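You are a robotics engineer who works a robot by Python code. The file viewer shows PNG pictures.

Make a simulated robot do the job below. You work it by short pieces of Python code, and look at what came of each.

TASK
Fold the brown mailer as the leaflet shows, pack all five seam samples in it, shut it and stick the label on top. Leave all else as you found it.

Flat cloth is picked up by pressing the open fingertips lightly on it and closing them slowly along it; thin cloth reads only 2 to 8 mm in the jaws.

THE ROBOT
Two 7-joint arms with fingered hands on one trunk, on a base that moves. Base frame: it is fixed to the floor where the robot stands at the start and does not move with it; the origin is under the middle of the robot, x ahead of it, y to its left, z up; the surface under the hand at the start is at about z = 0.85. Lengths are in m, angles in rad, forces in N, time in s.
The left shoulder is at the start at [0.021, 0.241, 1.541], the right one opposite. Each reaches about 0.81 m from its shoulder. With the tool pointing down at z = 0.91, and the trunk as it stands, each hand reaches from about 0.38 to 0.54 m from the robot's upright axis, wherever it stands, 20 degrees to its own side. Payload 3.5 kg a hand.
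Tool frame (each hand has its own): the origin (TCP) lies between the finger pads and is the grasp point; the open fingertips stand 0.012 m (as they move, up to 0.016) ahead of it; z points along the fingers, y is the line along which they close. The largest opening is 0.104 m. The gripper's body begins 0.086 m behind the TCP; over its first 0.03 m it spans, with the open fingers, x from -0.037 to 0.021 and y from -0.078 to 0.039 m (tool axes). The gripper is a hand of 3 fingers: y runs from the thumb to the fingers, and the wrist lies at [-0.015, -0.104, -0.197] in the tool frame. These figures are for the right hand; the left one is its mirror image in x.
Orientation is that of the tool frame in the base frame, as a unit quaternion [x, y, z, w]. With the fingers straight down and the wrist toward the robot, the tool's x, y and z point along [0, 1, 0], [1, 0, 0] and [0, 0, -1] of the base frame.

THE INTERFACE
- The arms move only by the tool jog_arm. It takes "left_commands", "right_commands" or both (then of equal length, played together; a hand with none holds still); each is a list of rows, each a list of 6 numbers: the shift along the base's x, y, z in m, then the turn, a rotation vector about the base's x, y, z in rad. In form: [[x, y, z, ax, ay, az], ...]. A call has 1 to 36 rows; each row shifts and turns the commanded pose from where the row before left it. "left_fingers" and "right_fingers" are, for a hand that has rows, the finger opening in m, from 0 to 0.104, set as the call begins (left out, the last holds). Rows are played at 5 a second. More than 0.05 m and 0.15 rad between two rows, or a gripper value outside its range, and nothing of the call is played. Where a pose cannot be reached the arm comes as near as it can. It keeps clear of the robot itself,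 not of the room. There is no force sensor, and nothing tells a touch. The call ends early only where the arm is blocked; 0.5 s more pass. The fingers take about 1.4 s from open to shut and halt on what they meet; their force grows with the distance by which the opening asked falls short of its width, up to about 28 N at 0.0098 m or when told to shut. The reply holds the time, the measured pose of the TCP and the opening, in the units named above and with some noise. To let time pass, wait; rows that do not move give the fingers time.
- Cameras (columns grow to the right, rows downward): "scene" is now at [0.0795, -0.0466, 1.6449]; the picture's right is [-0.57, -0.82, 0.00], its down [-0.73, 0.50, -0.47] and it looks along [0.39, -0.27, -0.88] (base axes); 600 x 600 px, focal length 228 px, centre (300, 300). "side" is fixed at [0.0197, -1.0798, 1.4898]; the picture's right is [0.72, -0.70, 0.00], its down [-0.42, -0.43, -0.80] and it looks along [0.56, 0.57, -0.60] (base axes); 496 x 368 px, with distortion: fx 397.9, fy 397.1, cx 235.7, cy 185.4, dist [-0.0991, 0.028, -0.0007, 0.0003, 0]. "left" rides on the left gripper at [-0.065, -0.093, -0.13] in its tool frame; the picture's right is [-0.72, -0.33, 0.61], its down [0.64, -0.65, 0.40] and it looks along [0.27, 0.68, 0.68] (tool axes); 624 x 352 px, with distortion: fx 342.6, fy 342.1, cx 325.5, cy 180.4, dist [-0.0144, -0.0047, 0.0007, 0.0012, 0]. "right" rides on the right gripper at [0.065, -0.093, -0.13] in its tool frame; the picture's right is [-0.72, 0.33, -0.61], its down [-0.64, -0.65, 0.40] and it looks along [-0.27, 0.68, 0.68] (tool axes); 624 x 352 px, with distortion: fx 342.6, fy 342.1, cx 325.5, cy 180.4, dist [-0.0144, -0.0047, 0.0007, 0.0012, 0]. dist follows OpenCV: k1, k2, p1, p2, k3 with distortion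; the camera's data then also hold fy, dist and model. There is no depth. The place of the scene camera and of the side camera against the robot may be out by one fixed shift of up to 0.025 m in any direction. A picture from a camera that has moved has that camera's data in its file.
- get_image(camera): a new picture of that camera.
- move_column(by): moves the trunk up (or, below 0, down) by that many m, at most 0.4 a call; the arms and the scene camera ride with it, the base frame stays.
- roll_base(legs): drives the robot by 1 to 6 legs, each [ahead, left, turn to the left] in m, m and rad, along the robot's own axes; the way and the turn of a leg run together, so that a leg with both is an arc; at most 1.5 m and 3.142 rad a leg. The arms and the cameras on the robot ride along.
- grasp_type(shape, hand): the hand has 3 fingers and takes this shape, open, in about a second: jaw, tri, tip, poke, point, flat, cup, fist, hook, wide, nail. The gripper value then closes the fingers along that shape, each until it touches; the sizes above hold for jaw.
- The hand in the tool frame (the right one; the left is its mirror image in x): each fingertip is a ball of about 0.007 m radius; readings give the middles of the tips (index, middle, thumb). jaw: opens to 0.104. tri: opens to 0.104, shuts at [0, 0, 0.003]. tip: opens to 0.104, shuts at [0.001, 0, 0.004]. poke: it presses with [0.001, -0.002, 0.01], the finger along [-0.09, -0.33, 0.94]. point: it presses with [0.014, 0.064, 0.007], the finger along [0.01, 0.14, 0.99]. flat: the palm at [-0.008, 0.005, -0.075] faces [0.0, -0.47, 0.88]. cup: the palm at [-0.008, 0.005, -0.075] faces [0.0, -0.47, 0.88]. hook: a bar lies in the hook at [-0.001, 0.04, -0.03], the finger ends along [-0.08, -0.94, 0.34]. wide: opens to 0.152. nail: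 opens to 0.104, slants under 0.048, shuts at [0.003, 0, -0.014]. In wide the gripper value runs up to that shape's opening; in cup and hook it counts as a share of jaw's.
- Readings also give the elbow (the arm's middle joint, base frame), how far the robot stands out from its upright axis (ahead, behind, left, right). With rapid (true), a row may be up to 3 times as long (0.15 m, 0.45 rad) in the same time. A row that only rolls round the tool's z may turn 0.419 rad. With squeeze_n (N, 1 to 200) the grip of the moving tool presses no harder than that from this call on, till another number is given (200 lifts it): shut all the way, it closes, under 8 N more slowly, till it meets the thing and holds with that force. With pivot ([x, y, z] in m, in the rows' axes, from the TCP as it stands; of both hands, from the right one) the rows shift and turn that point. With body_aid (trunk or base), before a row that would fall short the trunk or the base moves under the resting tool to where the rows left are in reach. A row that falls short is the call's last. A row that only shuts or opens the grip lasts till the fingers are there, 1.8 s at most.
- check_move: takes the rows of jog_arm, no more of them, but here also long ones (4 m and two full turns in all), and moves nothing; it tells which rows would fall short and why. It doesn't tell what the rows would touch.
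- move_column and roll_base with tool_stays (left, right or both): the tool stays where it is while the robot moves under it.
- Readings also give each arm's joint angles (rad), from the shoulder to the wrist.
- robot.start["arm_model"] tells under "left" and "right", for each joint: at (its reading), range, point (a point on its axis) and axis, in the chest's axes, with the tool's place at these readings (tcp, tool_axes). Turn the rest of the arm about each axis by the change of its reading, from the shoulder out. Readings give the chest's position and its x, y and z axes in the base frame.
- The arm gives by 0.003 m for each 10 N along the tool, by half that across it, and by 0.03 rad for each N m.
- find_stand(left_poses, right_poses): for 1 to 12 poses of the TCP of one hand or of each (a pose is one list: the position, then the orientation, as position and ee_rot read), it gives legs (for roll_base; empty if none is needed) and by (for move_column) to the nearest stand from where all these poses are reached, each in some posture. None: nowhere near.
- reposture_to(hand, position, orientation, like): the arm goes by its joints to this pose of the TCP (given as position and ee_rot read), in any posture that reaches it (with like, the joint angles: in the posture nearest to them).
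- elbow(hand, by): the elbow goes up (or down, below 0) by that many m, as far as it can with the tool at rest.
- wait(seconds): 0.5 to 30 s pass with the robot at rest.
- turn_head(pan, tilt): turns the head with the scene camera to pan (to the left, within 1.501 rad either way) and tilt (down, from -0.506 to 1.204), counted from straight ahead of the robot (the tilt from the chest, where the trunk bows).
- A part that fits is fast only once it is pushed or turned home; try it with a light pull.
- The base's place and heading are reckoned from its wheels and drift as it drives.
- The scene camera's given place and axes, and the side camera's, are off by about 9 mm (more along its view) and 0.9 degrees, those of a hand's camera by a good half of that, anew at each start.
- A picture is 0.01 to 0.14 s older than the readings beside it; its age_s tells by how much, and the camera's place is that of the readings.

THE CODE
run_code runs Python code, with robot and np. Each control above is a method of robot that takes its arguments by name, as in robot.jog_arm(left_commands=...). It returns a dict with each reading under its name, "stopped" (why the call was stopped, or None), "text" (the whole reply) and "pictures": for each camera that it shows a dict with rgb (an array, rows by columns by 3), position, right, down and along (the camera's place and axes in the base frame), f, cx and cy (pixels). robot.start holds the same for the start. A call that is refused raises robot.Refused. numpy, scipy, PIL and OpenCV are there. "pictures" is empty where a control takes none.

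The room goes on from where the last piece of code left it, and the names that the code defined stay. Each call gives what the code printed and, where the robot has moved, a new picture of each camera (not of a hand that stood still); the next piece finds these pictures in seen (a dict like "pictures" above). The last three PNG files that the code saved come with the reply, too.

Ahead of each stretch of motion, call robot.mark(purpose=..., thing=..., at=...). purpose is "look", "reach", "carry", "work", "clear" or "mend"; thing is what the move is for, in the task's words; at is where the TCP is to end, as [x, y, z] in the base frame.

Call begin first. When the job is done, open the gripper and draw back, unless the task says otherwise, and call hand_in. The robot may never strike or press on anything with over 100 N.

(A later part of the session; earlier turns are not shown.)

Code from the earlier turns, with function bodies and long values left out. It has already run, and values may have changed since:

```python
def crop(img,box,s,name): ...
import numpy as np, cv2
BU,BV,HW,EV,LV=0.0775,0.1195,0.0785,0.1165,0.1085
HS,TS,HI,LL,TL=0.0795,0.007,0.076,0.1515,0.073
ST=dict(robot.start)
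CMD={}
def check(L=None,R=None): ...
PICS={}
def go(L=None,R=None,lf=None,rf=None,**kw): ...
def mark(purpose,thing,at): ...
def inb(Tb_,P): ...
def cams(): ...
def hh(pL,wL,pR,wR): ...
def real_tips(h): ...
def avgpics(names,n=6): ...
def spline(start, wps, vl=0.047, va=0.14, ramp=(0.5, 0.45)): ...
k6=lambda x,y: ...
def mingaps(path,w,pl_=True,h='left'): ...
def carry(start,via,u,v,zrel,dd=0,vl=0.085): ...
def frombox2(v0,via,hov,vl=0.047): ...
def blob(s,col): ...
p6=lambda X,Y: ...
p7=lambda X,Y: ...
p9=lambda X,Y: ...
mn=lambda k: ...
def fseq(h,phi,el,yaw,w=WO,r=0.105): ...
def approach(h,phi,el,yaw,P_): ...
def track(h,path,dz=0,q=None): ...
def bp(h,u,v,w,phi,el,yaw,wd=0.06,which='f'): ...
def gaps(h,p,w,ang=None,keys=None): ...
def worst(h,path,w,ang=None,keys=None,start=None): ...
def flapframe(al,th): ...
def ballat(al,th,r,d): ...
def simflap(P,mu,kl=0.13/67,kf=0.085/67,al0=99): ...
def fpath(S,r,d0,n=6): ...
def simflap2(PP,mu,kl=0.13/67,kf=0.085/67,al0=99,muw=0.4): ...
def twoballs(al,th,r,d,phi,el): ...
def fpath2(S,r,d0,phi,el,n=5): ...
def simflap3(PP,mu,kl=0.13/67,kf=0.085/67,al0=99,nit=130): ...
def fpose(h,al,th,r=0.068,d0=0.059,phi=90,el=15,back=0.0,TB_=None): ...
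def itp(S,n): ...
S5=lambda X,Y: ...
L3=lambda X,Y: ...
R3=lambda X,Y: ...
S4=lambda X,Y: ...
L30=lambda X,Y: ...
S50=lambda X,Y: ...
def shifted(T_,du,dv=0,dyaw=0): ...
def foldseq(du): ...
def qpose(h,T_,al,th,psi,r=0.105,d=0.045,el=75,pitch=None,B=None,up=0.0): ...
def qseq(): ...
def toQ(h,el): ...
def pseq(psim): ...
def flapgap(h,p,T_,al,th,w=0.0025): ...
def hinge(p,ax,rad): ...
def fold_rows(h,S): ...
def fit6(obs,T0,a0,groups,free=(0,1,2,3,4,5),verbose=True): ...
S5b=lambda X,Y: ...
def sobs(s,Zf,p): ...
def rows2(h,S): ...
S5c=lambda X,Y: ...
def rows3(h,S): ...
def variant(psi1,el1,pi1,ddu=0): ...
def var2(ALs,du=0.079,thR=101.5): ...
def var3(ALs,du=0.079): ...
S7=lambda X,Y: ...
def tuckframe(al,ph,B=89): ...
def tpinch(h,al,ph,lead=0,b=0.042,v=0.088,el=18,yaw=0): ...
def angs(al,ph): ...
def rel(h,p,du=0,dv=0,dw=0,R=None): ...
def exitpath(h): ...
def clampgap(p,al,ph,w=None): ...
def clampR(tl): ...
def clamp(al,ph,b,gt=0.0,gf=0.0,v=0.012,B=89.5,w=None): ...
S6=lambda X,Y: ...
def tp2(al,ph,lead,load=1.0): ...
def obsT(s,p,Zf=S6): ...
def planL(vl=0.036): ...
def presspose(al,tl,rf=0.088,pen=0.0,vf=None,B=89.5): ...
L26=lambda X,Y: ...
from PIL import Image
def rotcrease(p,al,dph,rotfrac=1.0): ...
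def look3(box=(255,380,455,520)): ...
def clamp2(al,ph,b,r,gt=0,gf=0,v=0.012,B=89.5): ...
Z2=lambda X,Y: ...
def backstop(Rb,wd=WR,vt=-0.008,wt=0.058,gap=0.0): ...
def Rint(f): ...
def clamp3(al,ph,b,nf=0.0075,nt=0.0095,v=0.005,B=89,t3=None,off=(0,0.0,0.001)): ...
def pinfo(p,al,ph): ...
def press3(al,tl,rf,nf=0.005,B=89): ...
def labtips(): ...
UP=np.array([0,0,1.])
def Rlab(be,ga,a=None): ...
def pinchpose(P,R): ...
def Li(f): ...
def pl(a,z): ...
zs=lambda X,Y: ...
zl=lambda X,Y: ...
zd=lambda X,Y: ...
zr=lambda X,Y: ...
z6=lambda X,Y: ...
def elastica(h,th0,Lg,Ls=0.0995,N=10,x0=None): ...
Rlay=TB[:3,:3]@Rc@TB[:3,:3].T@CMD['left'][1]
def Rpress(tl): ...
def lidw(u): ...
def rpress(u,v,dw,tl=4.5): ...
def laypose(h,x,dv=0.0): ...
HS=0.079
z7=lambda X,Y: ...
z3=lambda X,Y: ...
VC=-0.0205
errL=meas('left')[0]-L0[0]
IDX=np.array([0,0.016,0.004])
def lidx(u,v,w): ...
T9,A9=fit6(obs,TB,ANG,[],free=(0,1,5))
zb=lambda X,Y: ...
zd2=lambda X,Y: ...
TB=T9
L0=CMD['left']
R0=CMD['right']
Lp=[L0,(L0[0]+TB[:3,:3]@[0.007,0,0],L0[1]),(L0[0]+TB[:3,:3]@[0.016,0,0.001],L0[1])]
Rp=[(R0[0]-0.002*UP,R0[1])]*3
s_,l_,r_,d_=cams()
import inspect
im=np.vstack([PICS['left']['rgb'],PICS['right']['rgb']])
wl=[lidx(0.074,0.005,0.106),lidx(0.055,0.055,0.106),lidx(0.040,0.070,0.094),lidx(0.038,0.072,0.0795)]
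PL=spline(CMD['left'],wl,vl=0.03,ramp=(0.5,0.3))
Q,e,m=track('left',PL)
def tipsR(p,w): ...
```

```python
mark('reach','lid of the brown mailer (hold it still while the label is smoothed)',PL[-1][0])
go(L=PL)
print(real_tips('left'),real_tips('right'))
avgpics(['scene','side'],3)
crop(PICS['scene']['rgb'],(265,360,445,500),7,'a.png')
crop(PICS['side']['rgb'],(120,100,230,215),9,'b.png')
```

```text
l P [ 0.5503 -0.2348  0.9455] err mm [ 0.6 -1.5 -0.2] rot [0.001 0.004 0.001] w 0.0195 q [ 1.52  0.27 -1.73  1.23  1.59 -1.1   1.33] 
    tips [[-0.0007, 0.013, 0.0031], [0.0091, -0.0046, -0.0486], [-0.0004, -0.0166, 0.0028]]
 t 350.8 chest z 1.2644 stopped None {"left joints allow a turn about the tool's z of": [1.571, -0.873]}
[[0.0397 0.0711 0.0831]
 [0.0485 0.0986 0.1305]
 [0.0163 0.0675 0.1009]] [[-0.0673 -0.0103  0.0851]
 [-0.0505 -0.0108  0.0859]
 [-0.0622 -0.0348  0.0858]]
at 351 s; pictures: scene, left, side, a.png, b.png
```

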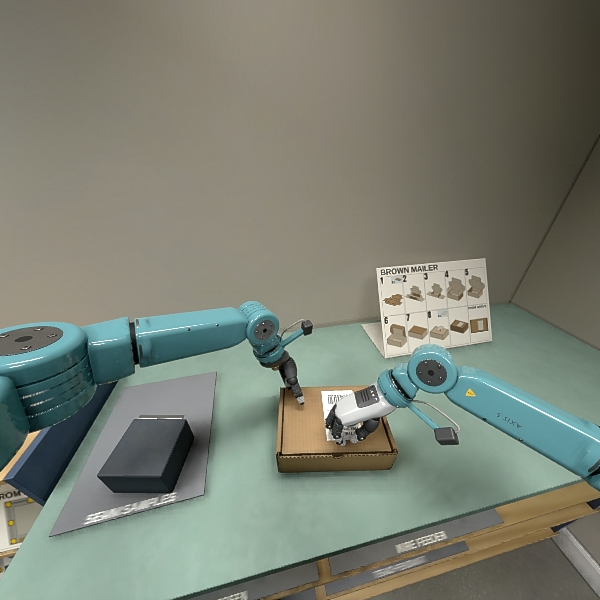

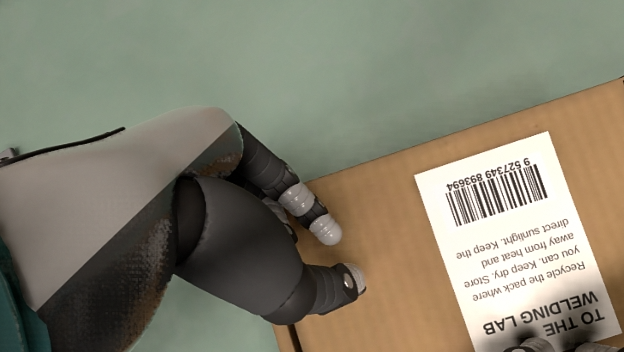

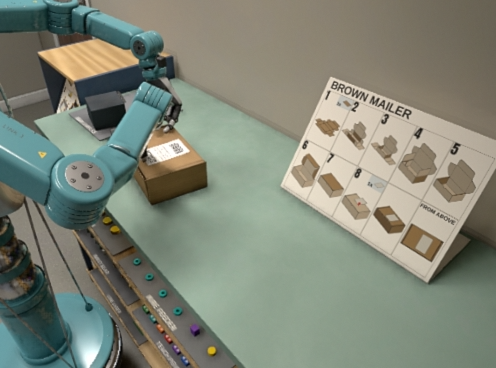

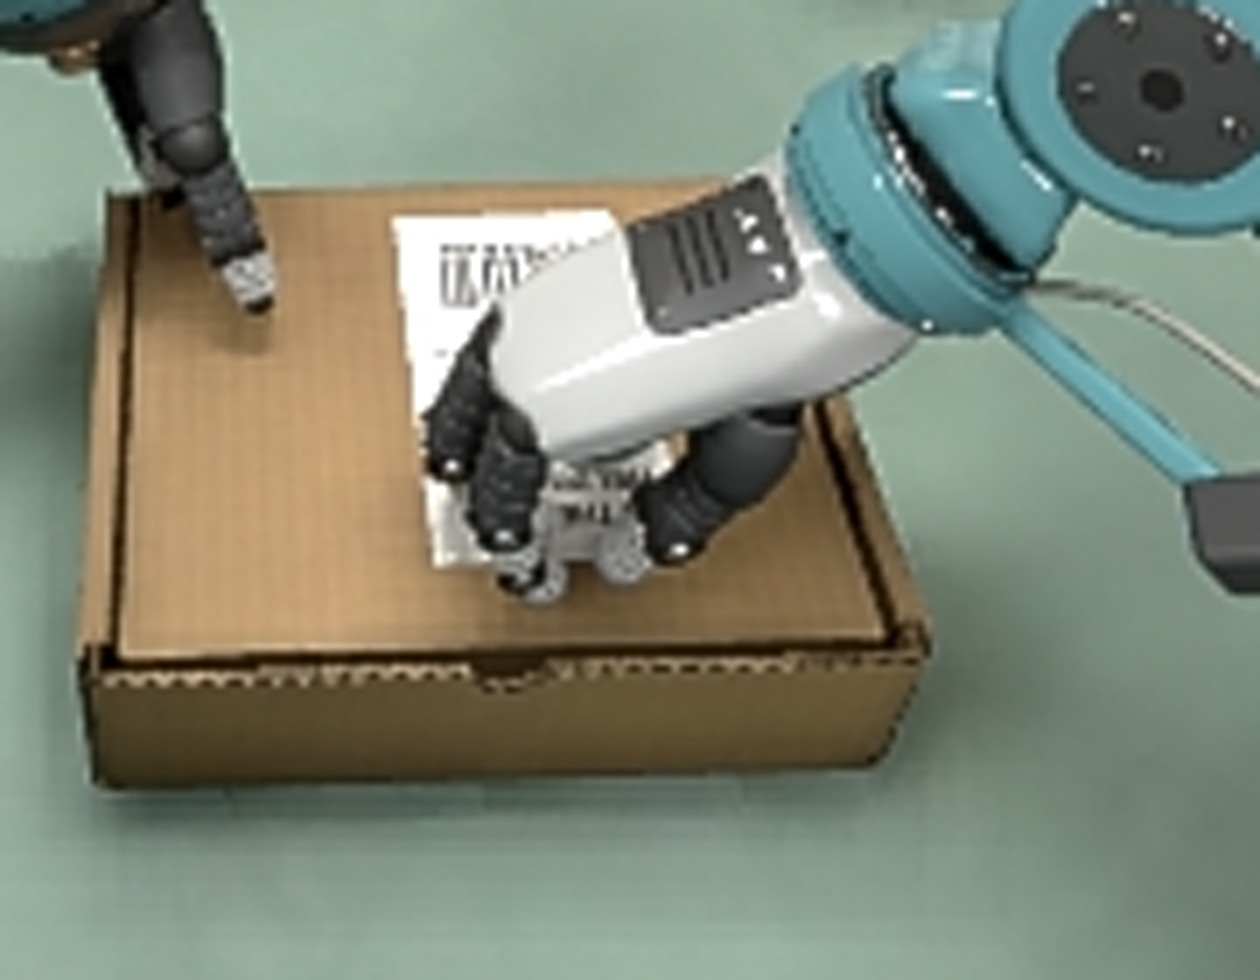

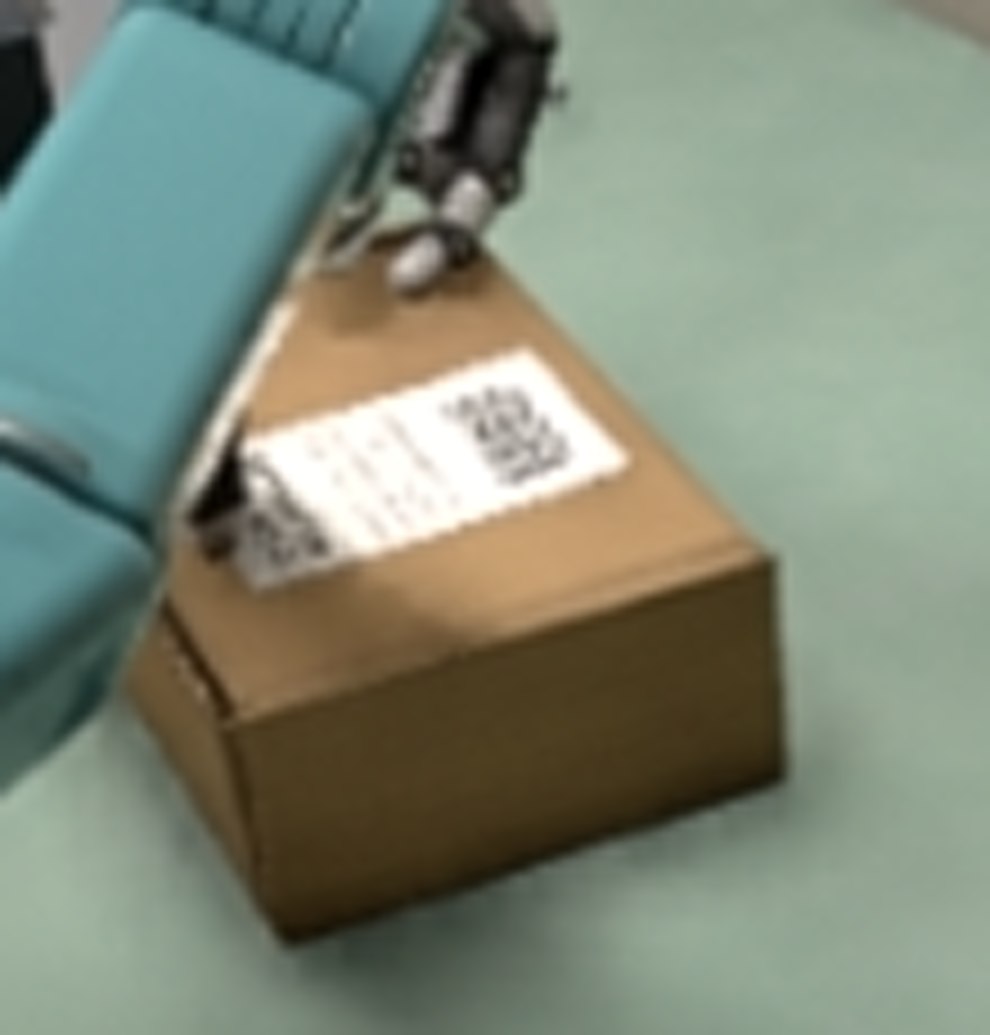

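```python
PR=[rpress(-0.060,VC,0.003),rpress(-0.047,VC,0.004),rpress(-0.045,VC,-0.0025),rpress(-0.038,VC,-0.0025),rpress(-0.024,VC,-0.0025),rpress(-0.010,VC,-0.0025)]
l0=CMD['left']
PL=[rel('left',l0,dw=-0.002)]+[rel('left',l0,dw=-0.0045)]*5
ok=check(L=PL,R=PR)
print([round(hh(a,0.018,b,0.008),3) for a,b in zip(PL,PR)])
if ok:
    mark('work','label (smooth it onto the lid)',rpress(0.044,VC,-0.0025)[0])
    go(L=PL,R=PR)
    print(real_tips('left'),real_tips('right'))
    avgpics(['scene','side'],3)
    crop(PICS['scene']['rgb'],(265,360,445,500),7,'a.png')
    crop(PICS['side']['rgb'],(120,100,230,215),9,'b.png')
```

```text
check(6 rows/1): every row is in reach
[np.float64(0.067), np.float64(0.059), np.float64(0.057), np.float64(0.053), np.float64(0.045), np.float64(0.041)]
 l P [ 0.55   -0.2336  0.9461] err mm [ 0.3 -0.3  4.9] rot [ 0.003 -0.     0.003] w 0.0176 q [ 1.52  0.27 -1.73  1.22  1.59 -1.1   1.32] 
    tips [[-0.0011, 0.0122, 0.0029], [0.0091, -0.0046, -0.0486], [-0.0004, -0.0166, 0.0028]]
 r P [ 0.4862 -0.3119  0.9399] err mm [-2.2  1.9  1.8] rot [ 0.003  0.004 -0.004] w 0.0079 q [ 0.99  0.56 -1.    1.52 -1.59  1.2   2.26] 
    tips [[0.0059, 0.0109, 0.0045], [-0.0109, 0.0111, 0.0038], [-0.0003, -0.0068, 0.0016]]
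 t 352.5 chest z 1.2658 stopped None {"left joints allow a turn about the tool's z of": [1.571, -0.873], "right joints allow a turn about the tool's z of": [0.524, -1.92]}
[[0.0387 0.0719 0.0844]
 [0.0477 0.0996 0.1312]
 [0.0157 0.0685 0.1014]] [[-0.0185 -0.0079  0.0838]
 [-0.0017 -0.0079  0.0845]
 [-0.0124 -0.0258  0.0853]]
at 352 s; pictures: scene, right, side, a.png, b.png
```

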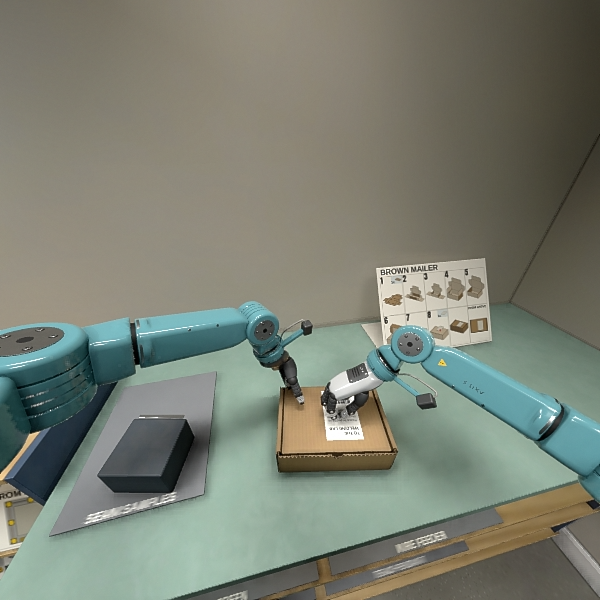

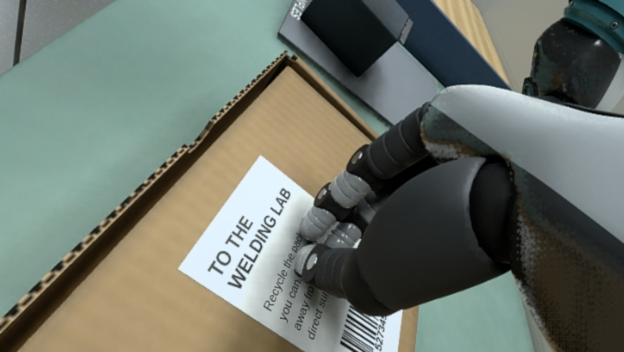

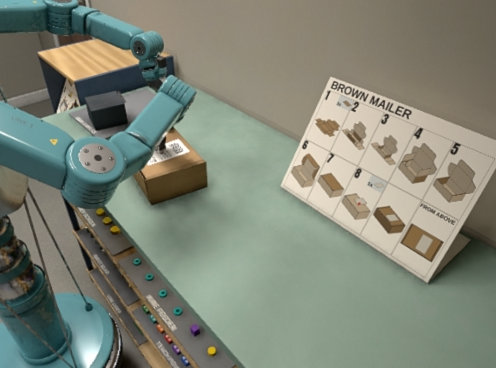

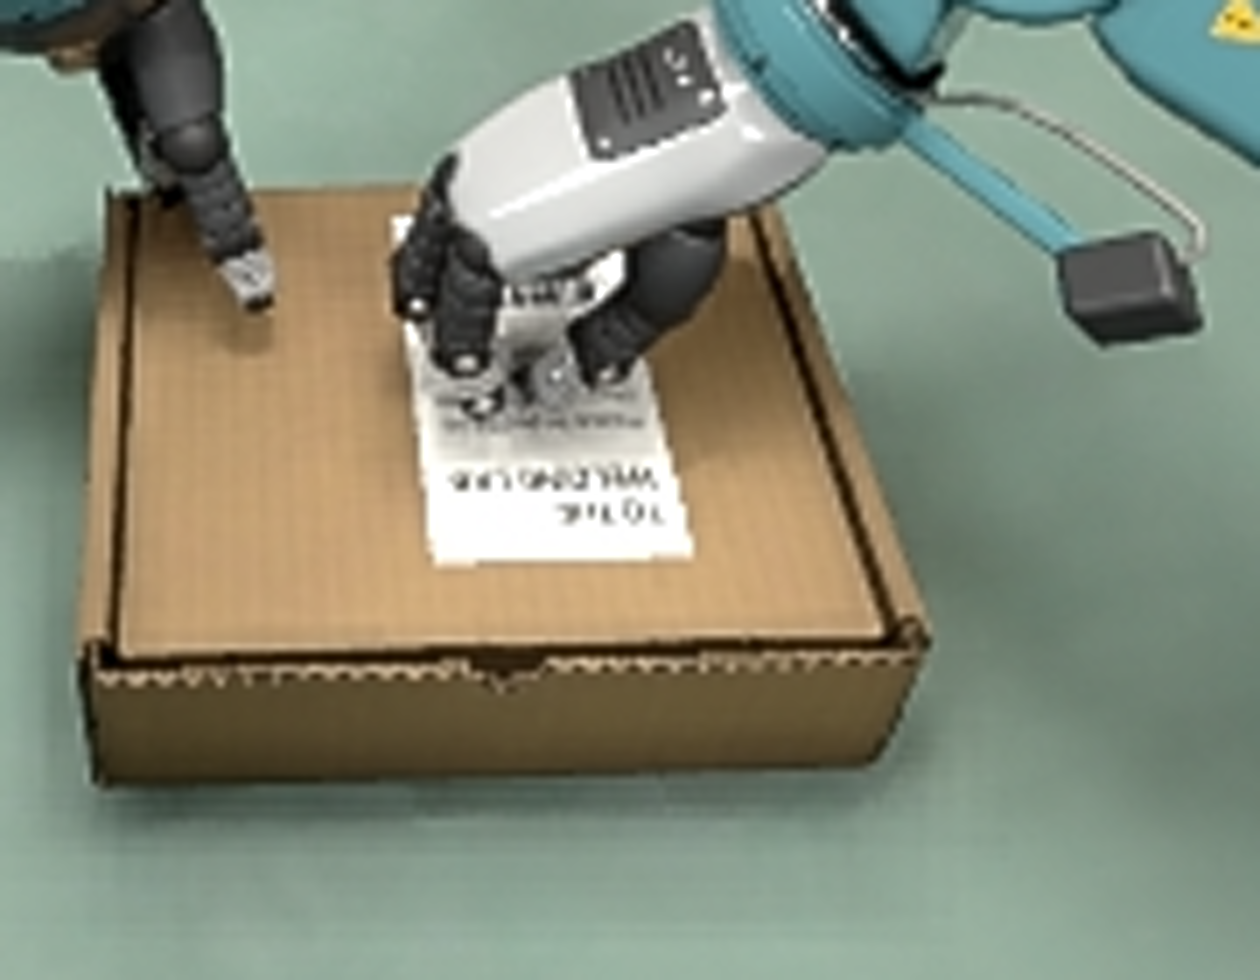

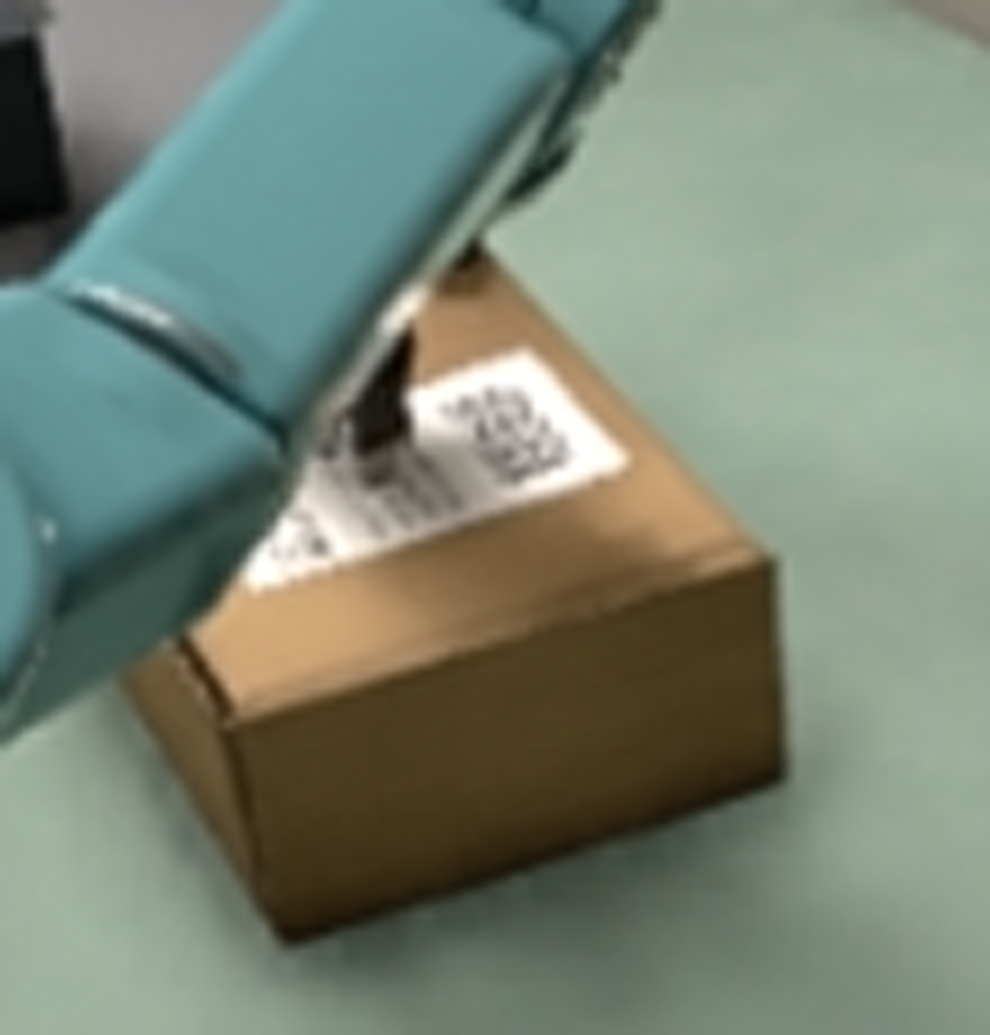

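```python
PR=[rpress(u,VC-0.001,-0.0035) for u in (0.0,0.014,0.028,0.040,0.046)]
ok=check(R=PR)
print([round(hh(CMD['left'],0.018,b,0.008),3) for b in PR])
if ok:
    mark('work','label (smooth it onto the lid)',PR[-1][0])
    go(R=PR)
    print(real_tips('left'),real_tips('right'))
    avgpics(['scene','side','left'],3)
    crop(PICS['scene']['rgb'],(265,360,445,500),7,'a.png')
    crop(PICS['side']['rgb'],(120,100,230,215),9,'b.png')
    crop(PICS['left']['rgb'],(300,50,624,352),3,'c.png')
```

```text
check(5 rows/1): every row is in reach
[np.float64(0.04), np.float64(0.041), np.float64(0.045), np.float64(0.049), np.float64(0.05)]
 r P [ 0.541  -0.3249  0.9445] err mm [-1.5  3.6  6.1] rot [ 0.003  0.004 -0.006] w 0.0093 q [ 1.09  0.42 -1.    1.19 -1.54  1.26  2.08] 
    tips [[0.0059, 0.0109, 0.0045], [-0.0109, 0.0111, 0.0038], [0.0012, -0.0128, 0.003]]
 t 354.0 chest z 1.2655 stopped None {"right joints allow a turn about the tool's z of": [1.047, -0.698]}
[[0.0408 0.0714 0.0849]
 [0.0479 0.0989 0.1345]
 [0.0161 0.0677 0.1046]] [[ 0.0378 -0.0071  0.0884]
 [ 0.0546 -0.0071  0.0891]
 [ 0.0424 -0.0309  0.088 ]]
at 354 s; pictures: scene, right, side, a.png, b.png, c.png
```

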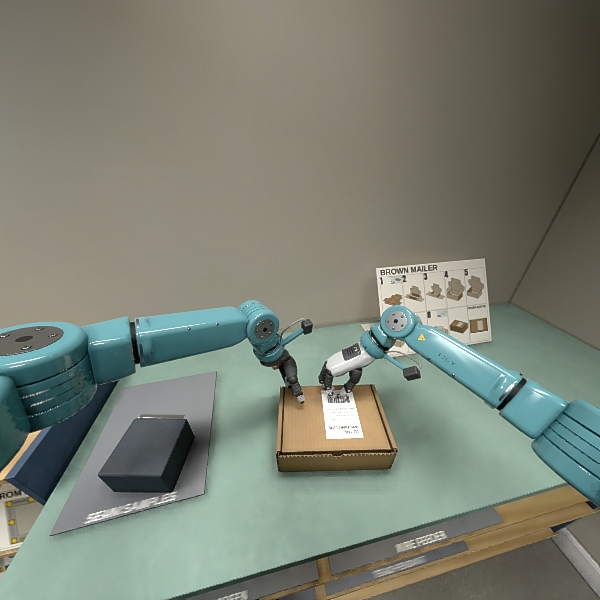

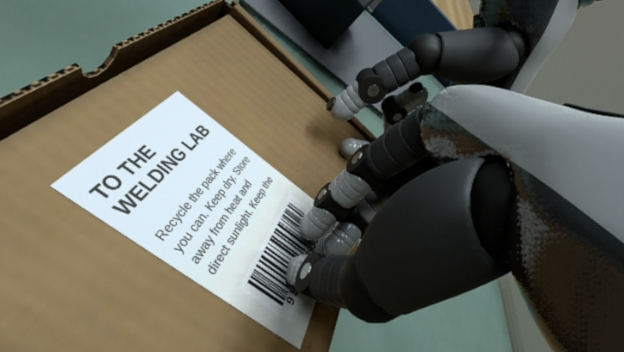

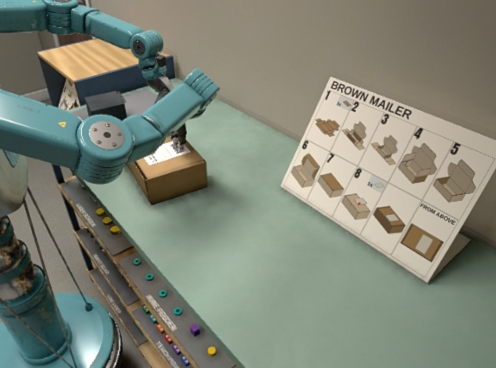

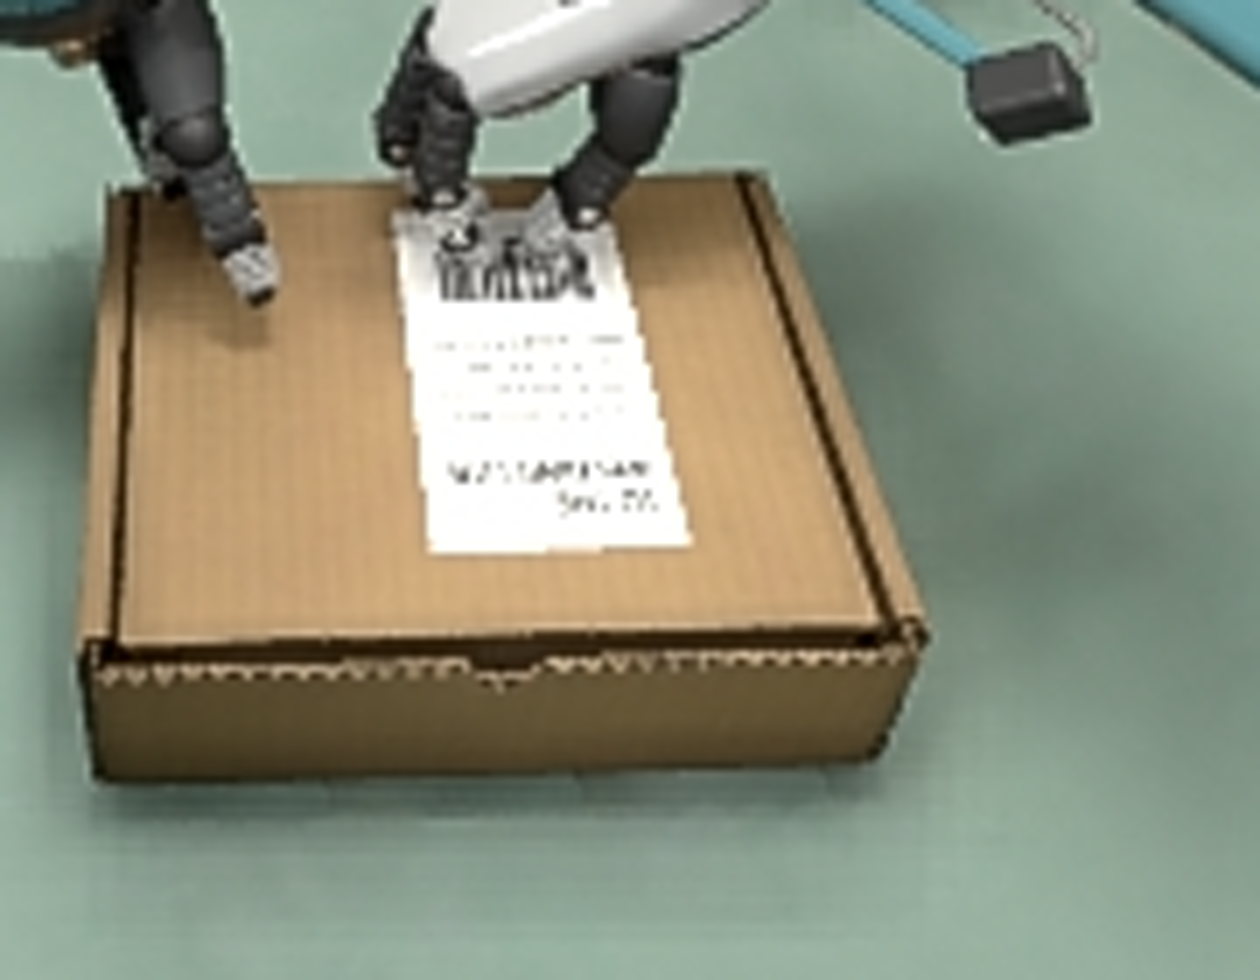

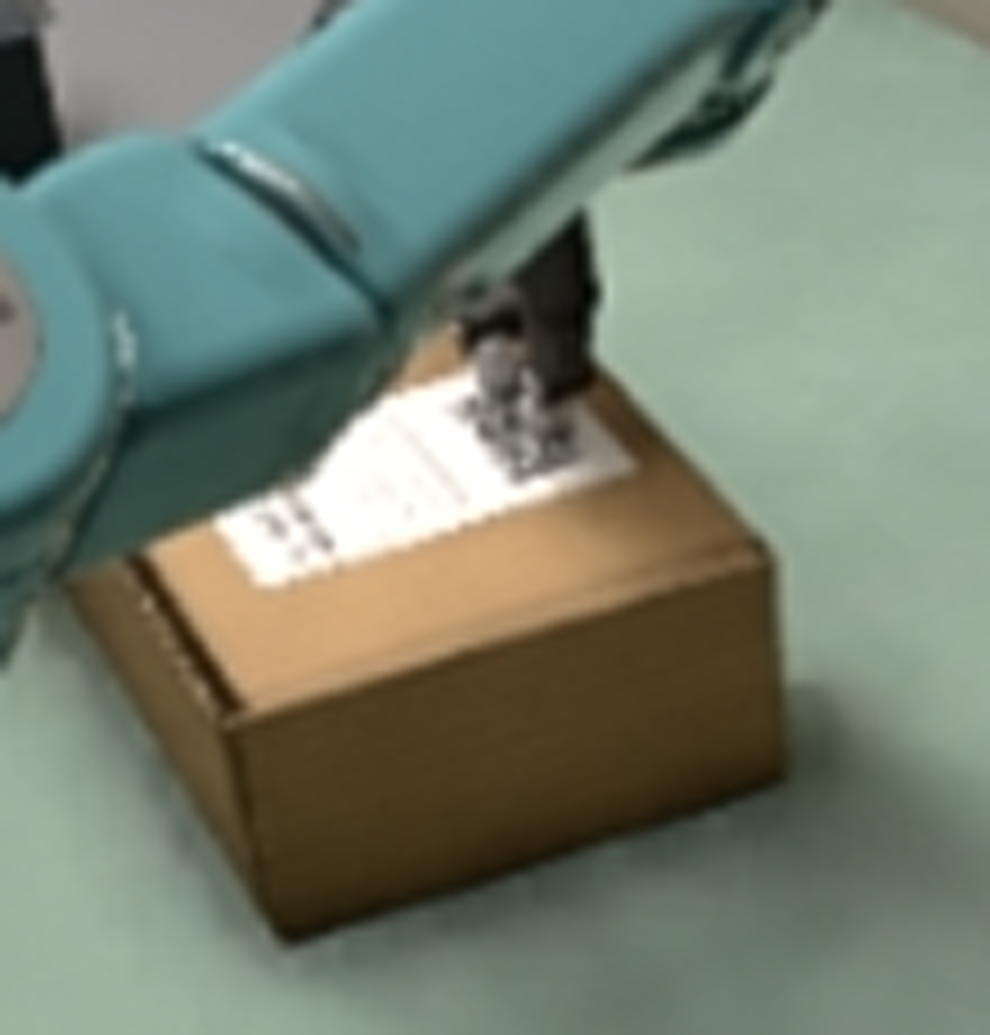

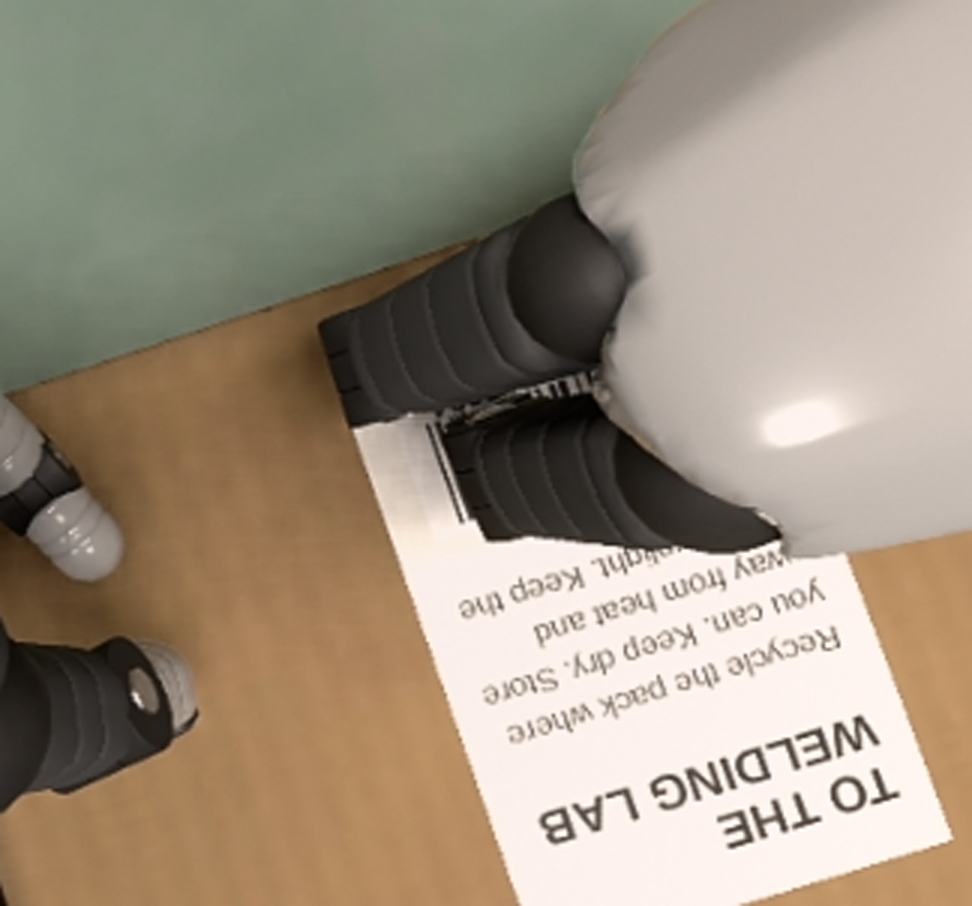

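```python
vc=VC-0.003
PR=[rpress(0.047,vc,-0.001,3.2),rpress(0.047,vc,-0.002,1.9),rpress(0.044,vc,-0.0025,1.9)]+[rpress(u,vc,-0.003,1.9) for u in (0.033,0.019,0.005,-0.009,-0.023,-0.036,-0.045,-0.048)]
ok=check(R=PR)
g=[round(hh(CMD['left'],0.018,b,0.046),3) for b in PR]; print(g)
print(tipsR(PR[1],0.046),tipsR(PR[-1],0.046))
if ok and min(g)>0.02:
    mark('work','label (smooth its edges onto the lid)',PR[-1][0])
    go(R=PR,rf=0.046)
    print(real_tips('left'),real_tips('right'))
    avgpics(['scene','side','left'],3)
    crop(PICS['scene']['rgb'],(265,360,445,500),7,'a.png')
    crop(PICS['side']['rgb'],(120,100,230,215),9,'b.png')
    crop(PICS['left']['rgb'],(300,50,624,352),3,'c.png')
```

```text
check(11 rows/1): every row is in reach
[np.float64(0.042), np.float64(0.041), np.float64(0.039), np.float64(0.037), np.float64(0.032), np.float64(0.029), np.float64(0.031), np.float64(0.036), np.float64(0.043), np.float64(0.05), np.float64(0.052)]
[[ 0.041   0.0066  0.0848]
 [ 0.058   0.0066  0.0844]
 [ 0.047  -0.0544  0.0838]] [[-0.054   0.0066  0.0816]
 [-0.037   0.0066  0.0812]
 [-0.048  -0.0544  0.0806]]
 r P [ 0.4521 -0.3068  0.9404] err mm [1.2 0.7 3.7] rot [-0.005 -0.003 -0.004] w 0.0470 q [ 0.96  0.64 -1.04  1.71 -1.66  1.19  2.39] 
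    tips [[0.0063, 0.0299, 0.0046], [-0.0115, 0.03, 0.0039], [-0.0013, -0.0303, 0.0029]]
 t 356.7 chest z 1.2662 stopped None {"right joints allow a turn about the tool's z of": [0.873, -1.745]}
[[0.0411 0.0721 0.0833]
 [0.0478 0.0988 0.1325]
 [0.0158 0.0677 0.1028]] [[-0.0531  0.0075  0.0841]
 [-0.0353  0.0075  0.0849]
 [-0.0458 -0.0528  0.0841]]
at 357 s; pictures: scene, right, left, side, a.png, b.png, c.png
```

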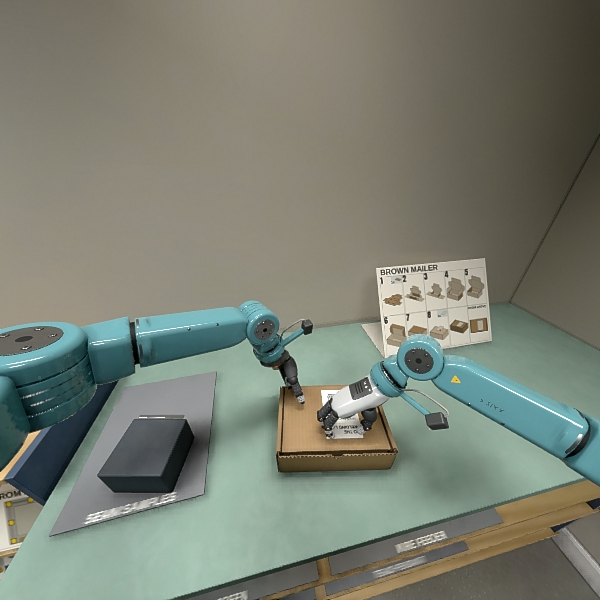

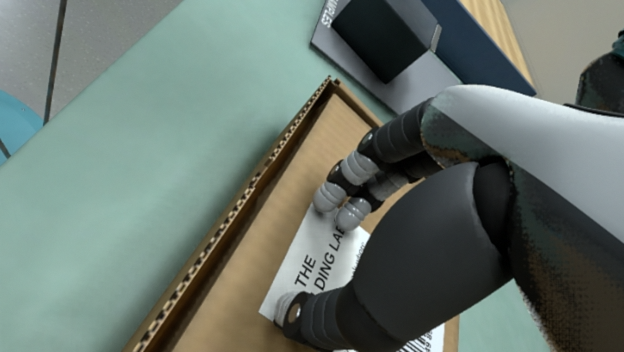

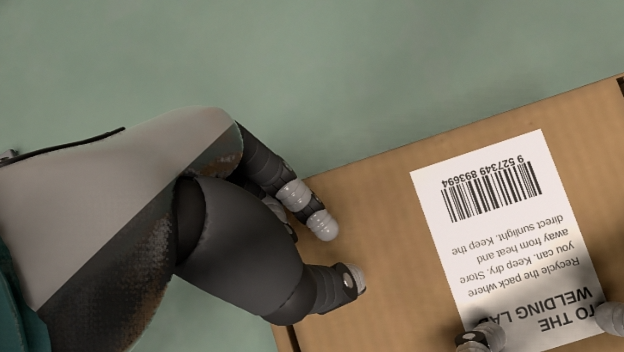

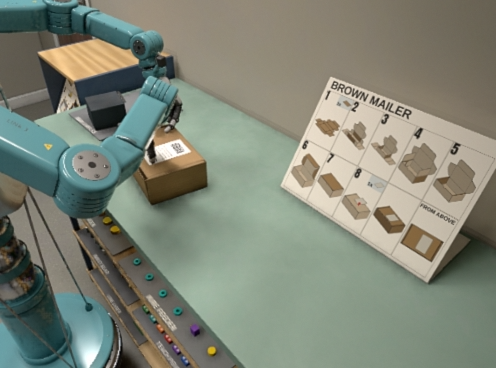

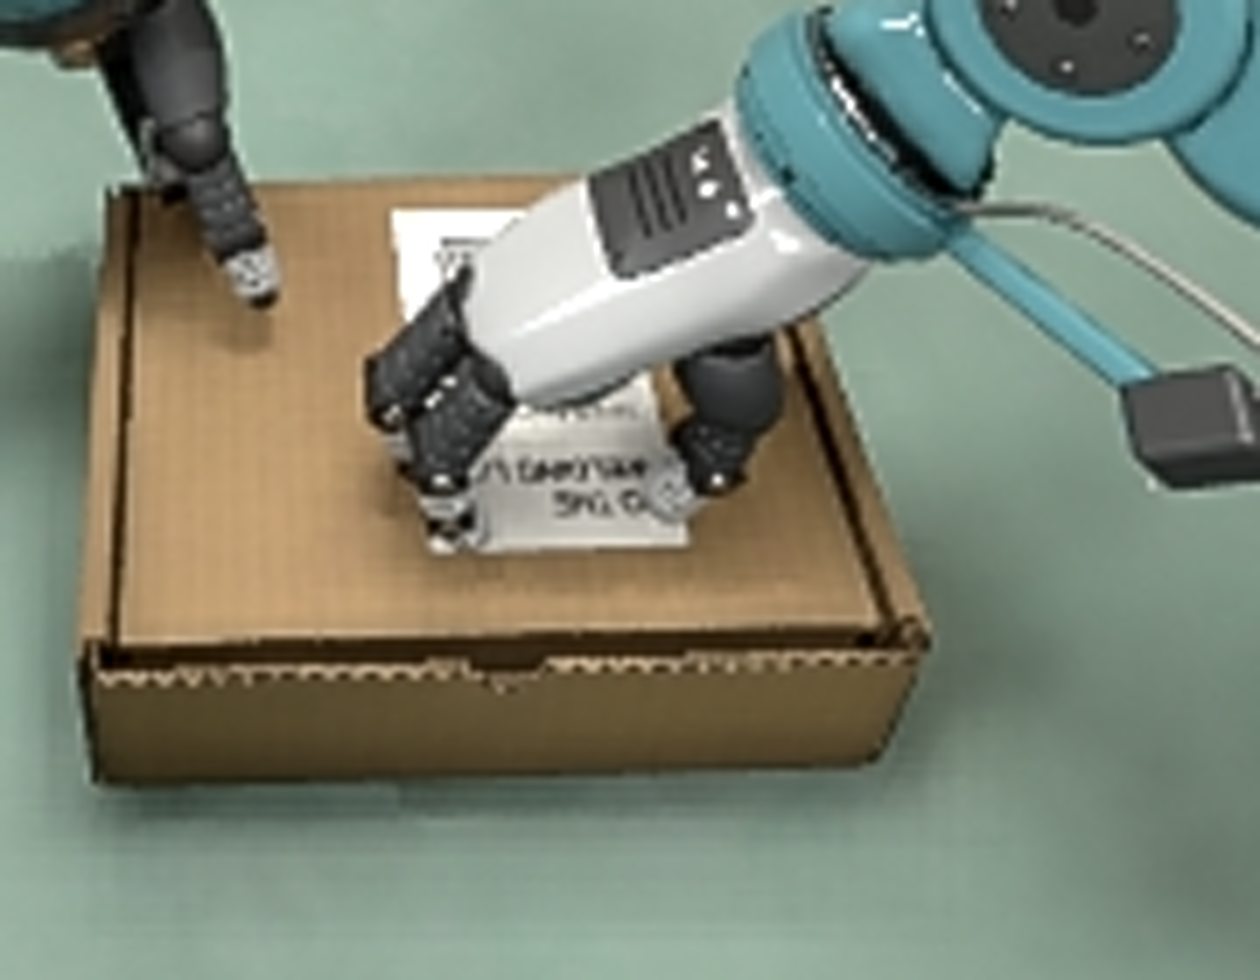

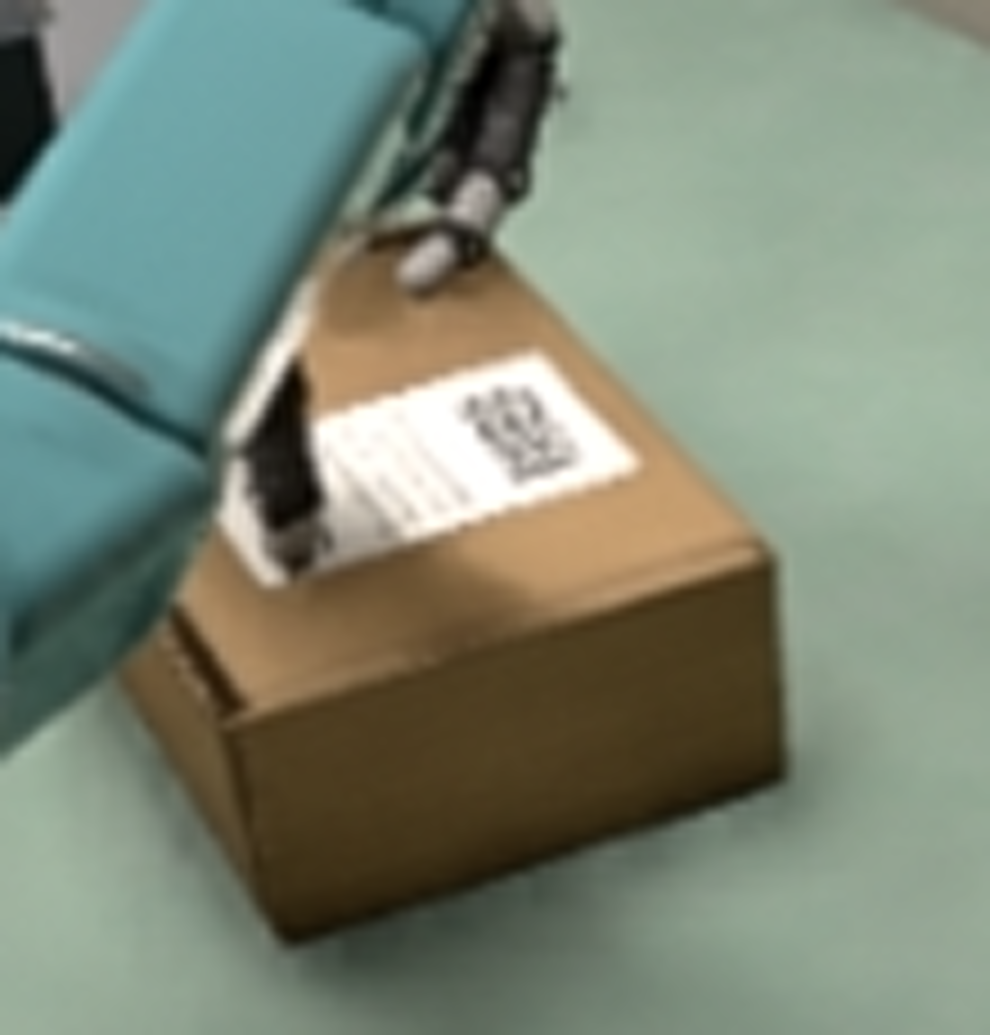

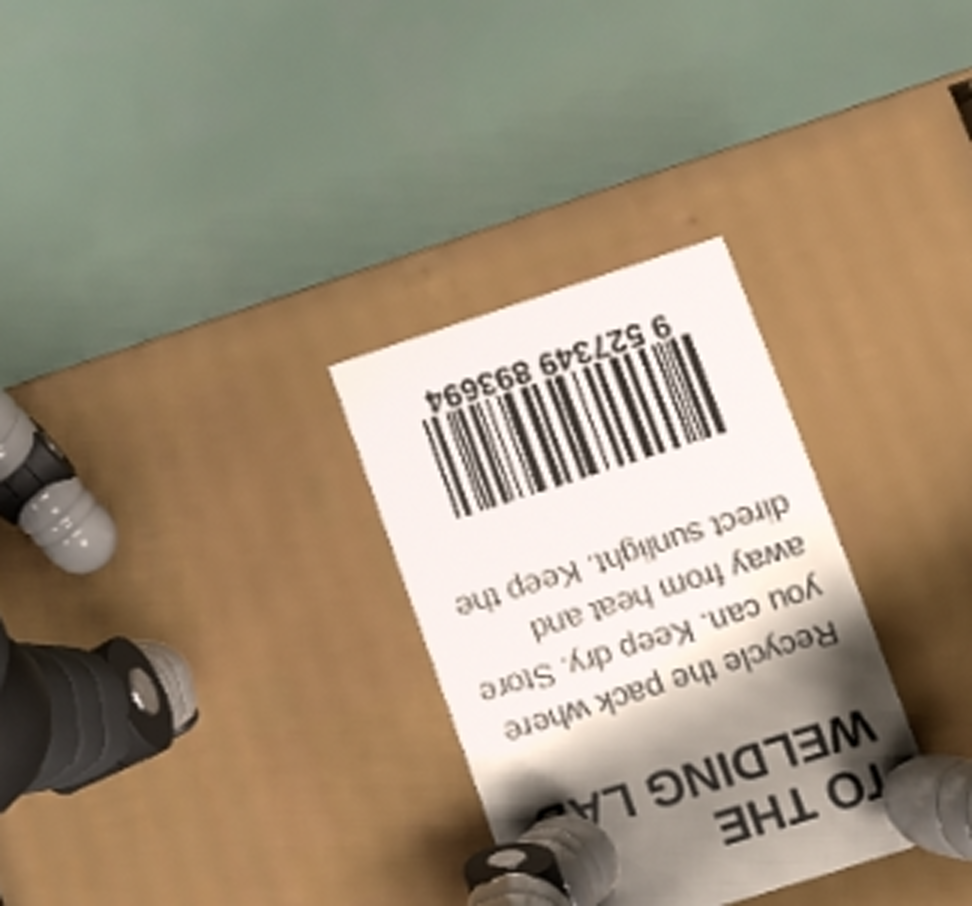

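```python
l0,r0=CMD['left'],CMD['right']
PL=[rel('left',l0,dw=0.006),rel('left',l0,dw=0.018),rel('left',l0,dv=0.004,dw=0.036),rel('left',l0,du=-0.003,dv=0.012,dw=0.052)]
PR=[rel('right',r0,dw=0.006),rel('right',r0,dw=0.018),rel('right',r0,dv=0.005,dw=0.036),rel('right',r0,dv=0.018,dw=0.052)]
ok=check(L=PL,R=PR)
g=[round(hh(a,0.018,b,0.046),3) for a,b in zip(PL,PR)]; print(g)
if ok and min(g)>0.02:
    mark('clear','label and lid of the brown mailer',PR[-1][0])
    go(L=PL,R=PR)
    avgpics(['scene','side','left','right'],5)
    crop(PICS['scene']['rgb'],(265,360,445,500),7,'a.png')
    crop(PICS['side']['rgb'],(120,100,230,215),9,'b.png')
    im=np.vstack([PICS['left']['rgb'],PICS['right']['rgb']])
    Image.fromarray(cv2.resize(im,None,fx=1.8,fy=1.8,interpolation=cv2.INTER_CUBIC)).save('c.png')
print(HS,BU,BV,HW,LL,LV,TL)
```

```text
check(4 rows/1): every row is in reach
[np.float64(0.052), np.float64(0.052), np.float64(0.058), np.float64(0.073)]
 l P [ 0.5491 -0.2213  0.9917] err mm [-0.7 -0.3 -1.5] rot [0.007 0.004 0.001] w 0.0190 q [ 1.61  0.34 -1.72  1.33  1.64 -1.17  1.36] 
    tips [[-0.0005, 0.0162, 0.0047], [0.0091, -0.0046, -0.0486], [-0.0004, -0.0166, 0.0028]]
 r P [ 0.4472 -0.3236  0.9868] err mm [ 0.7  1.3 -1.9] rot [ 0.003  0.002 -0.006] w 0.0470 q [ 1.02  0.7  -0.98  1.78 -1.58  1.27  2.44] 
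    tips [[0.0063, 0.0299, 0.0046], [-0.0115, 0.03, 0.0039], [0.0013, -0.0315, 0.0031]]
 t 358.7 chest z 1.2639 stopped None {"left joints allow a turn about the tool's z of": [1.745, -1.047], "right joints allow a turn about the tool's z of": [0.349, -1.92]}
0.079 0.0775 0.1195 0.0785 0.1515 0.1085 0.073
at 359 s; pictures: scene, right, left, side, a.png, b.png, c.png
```

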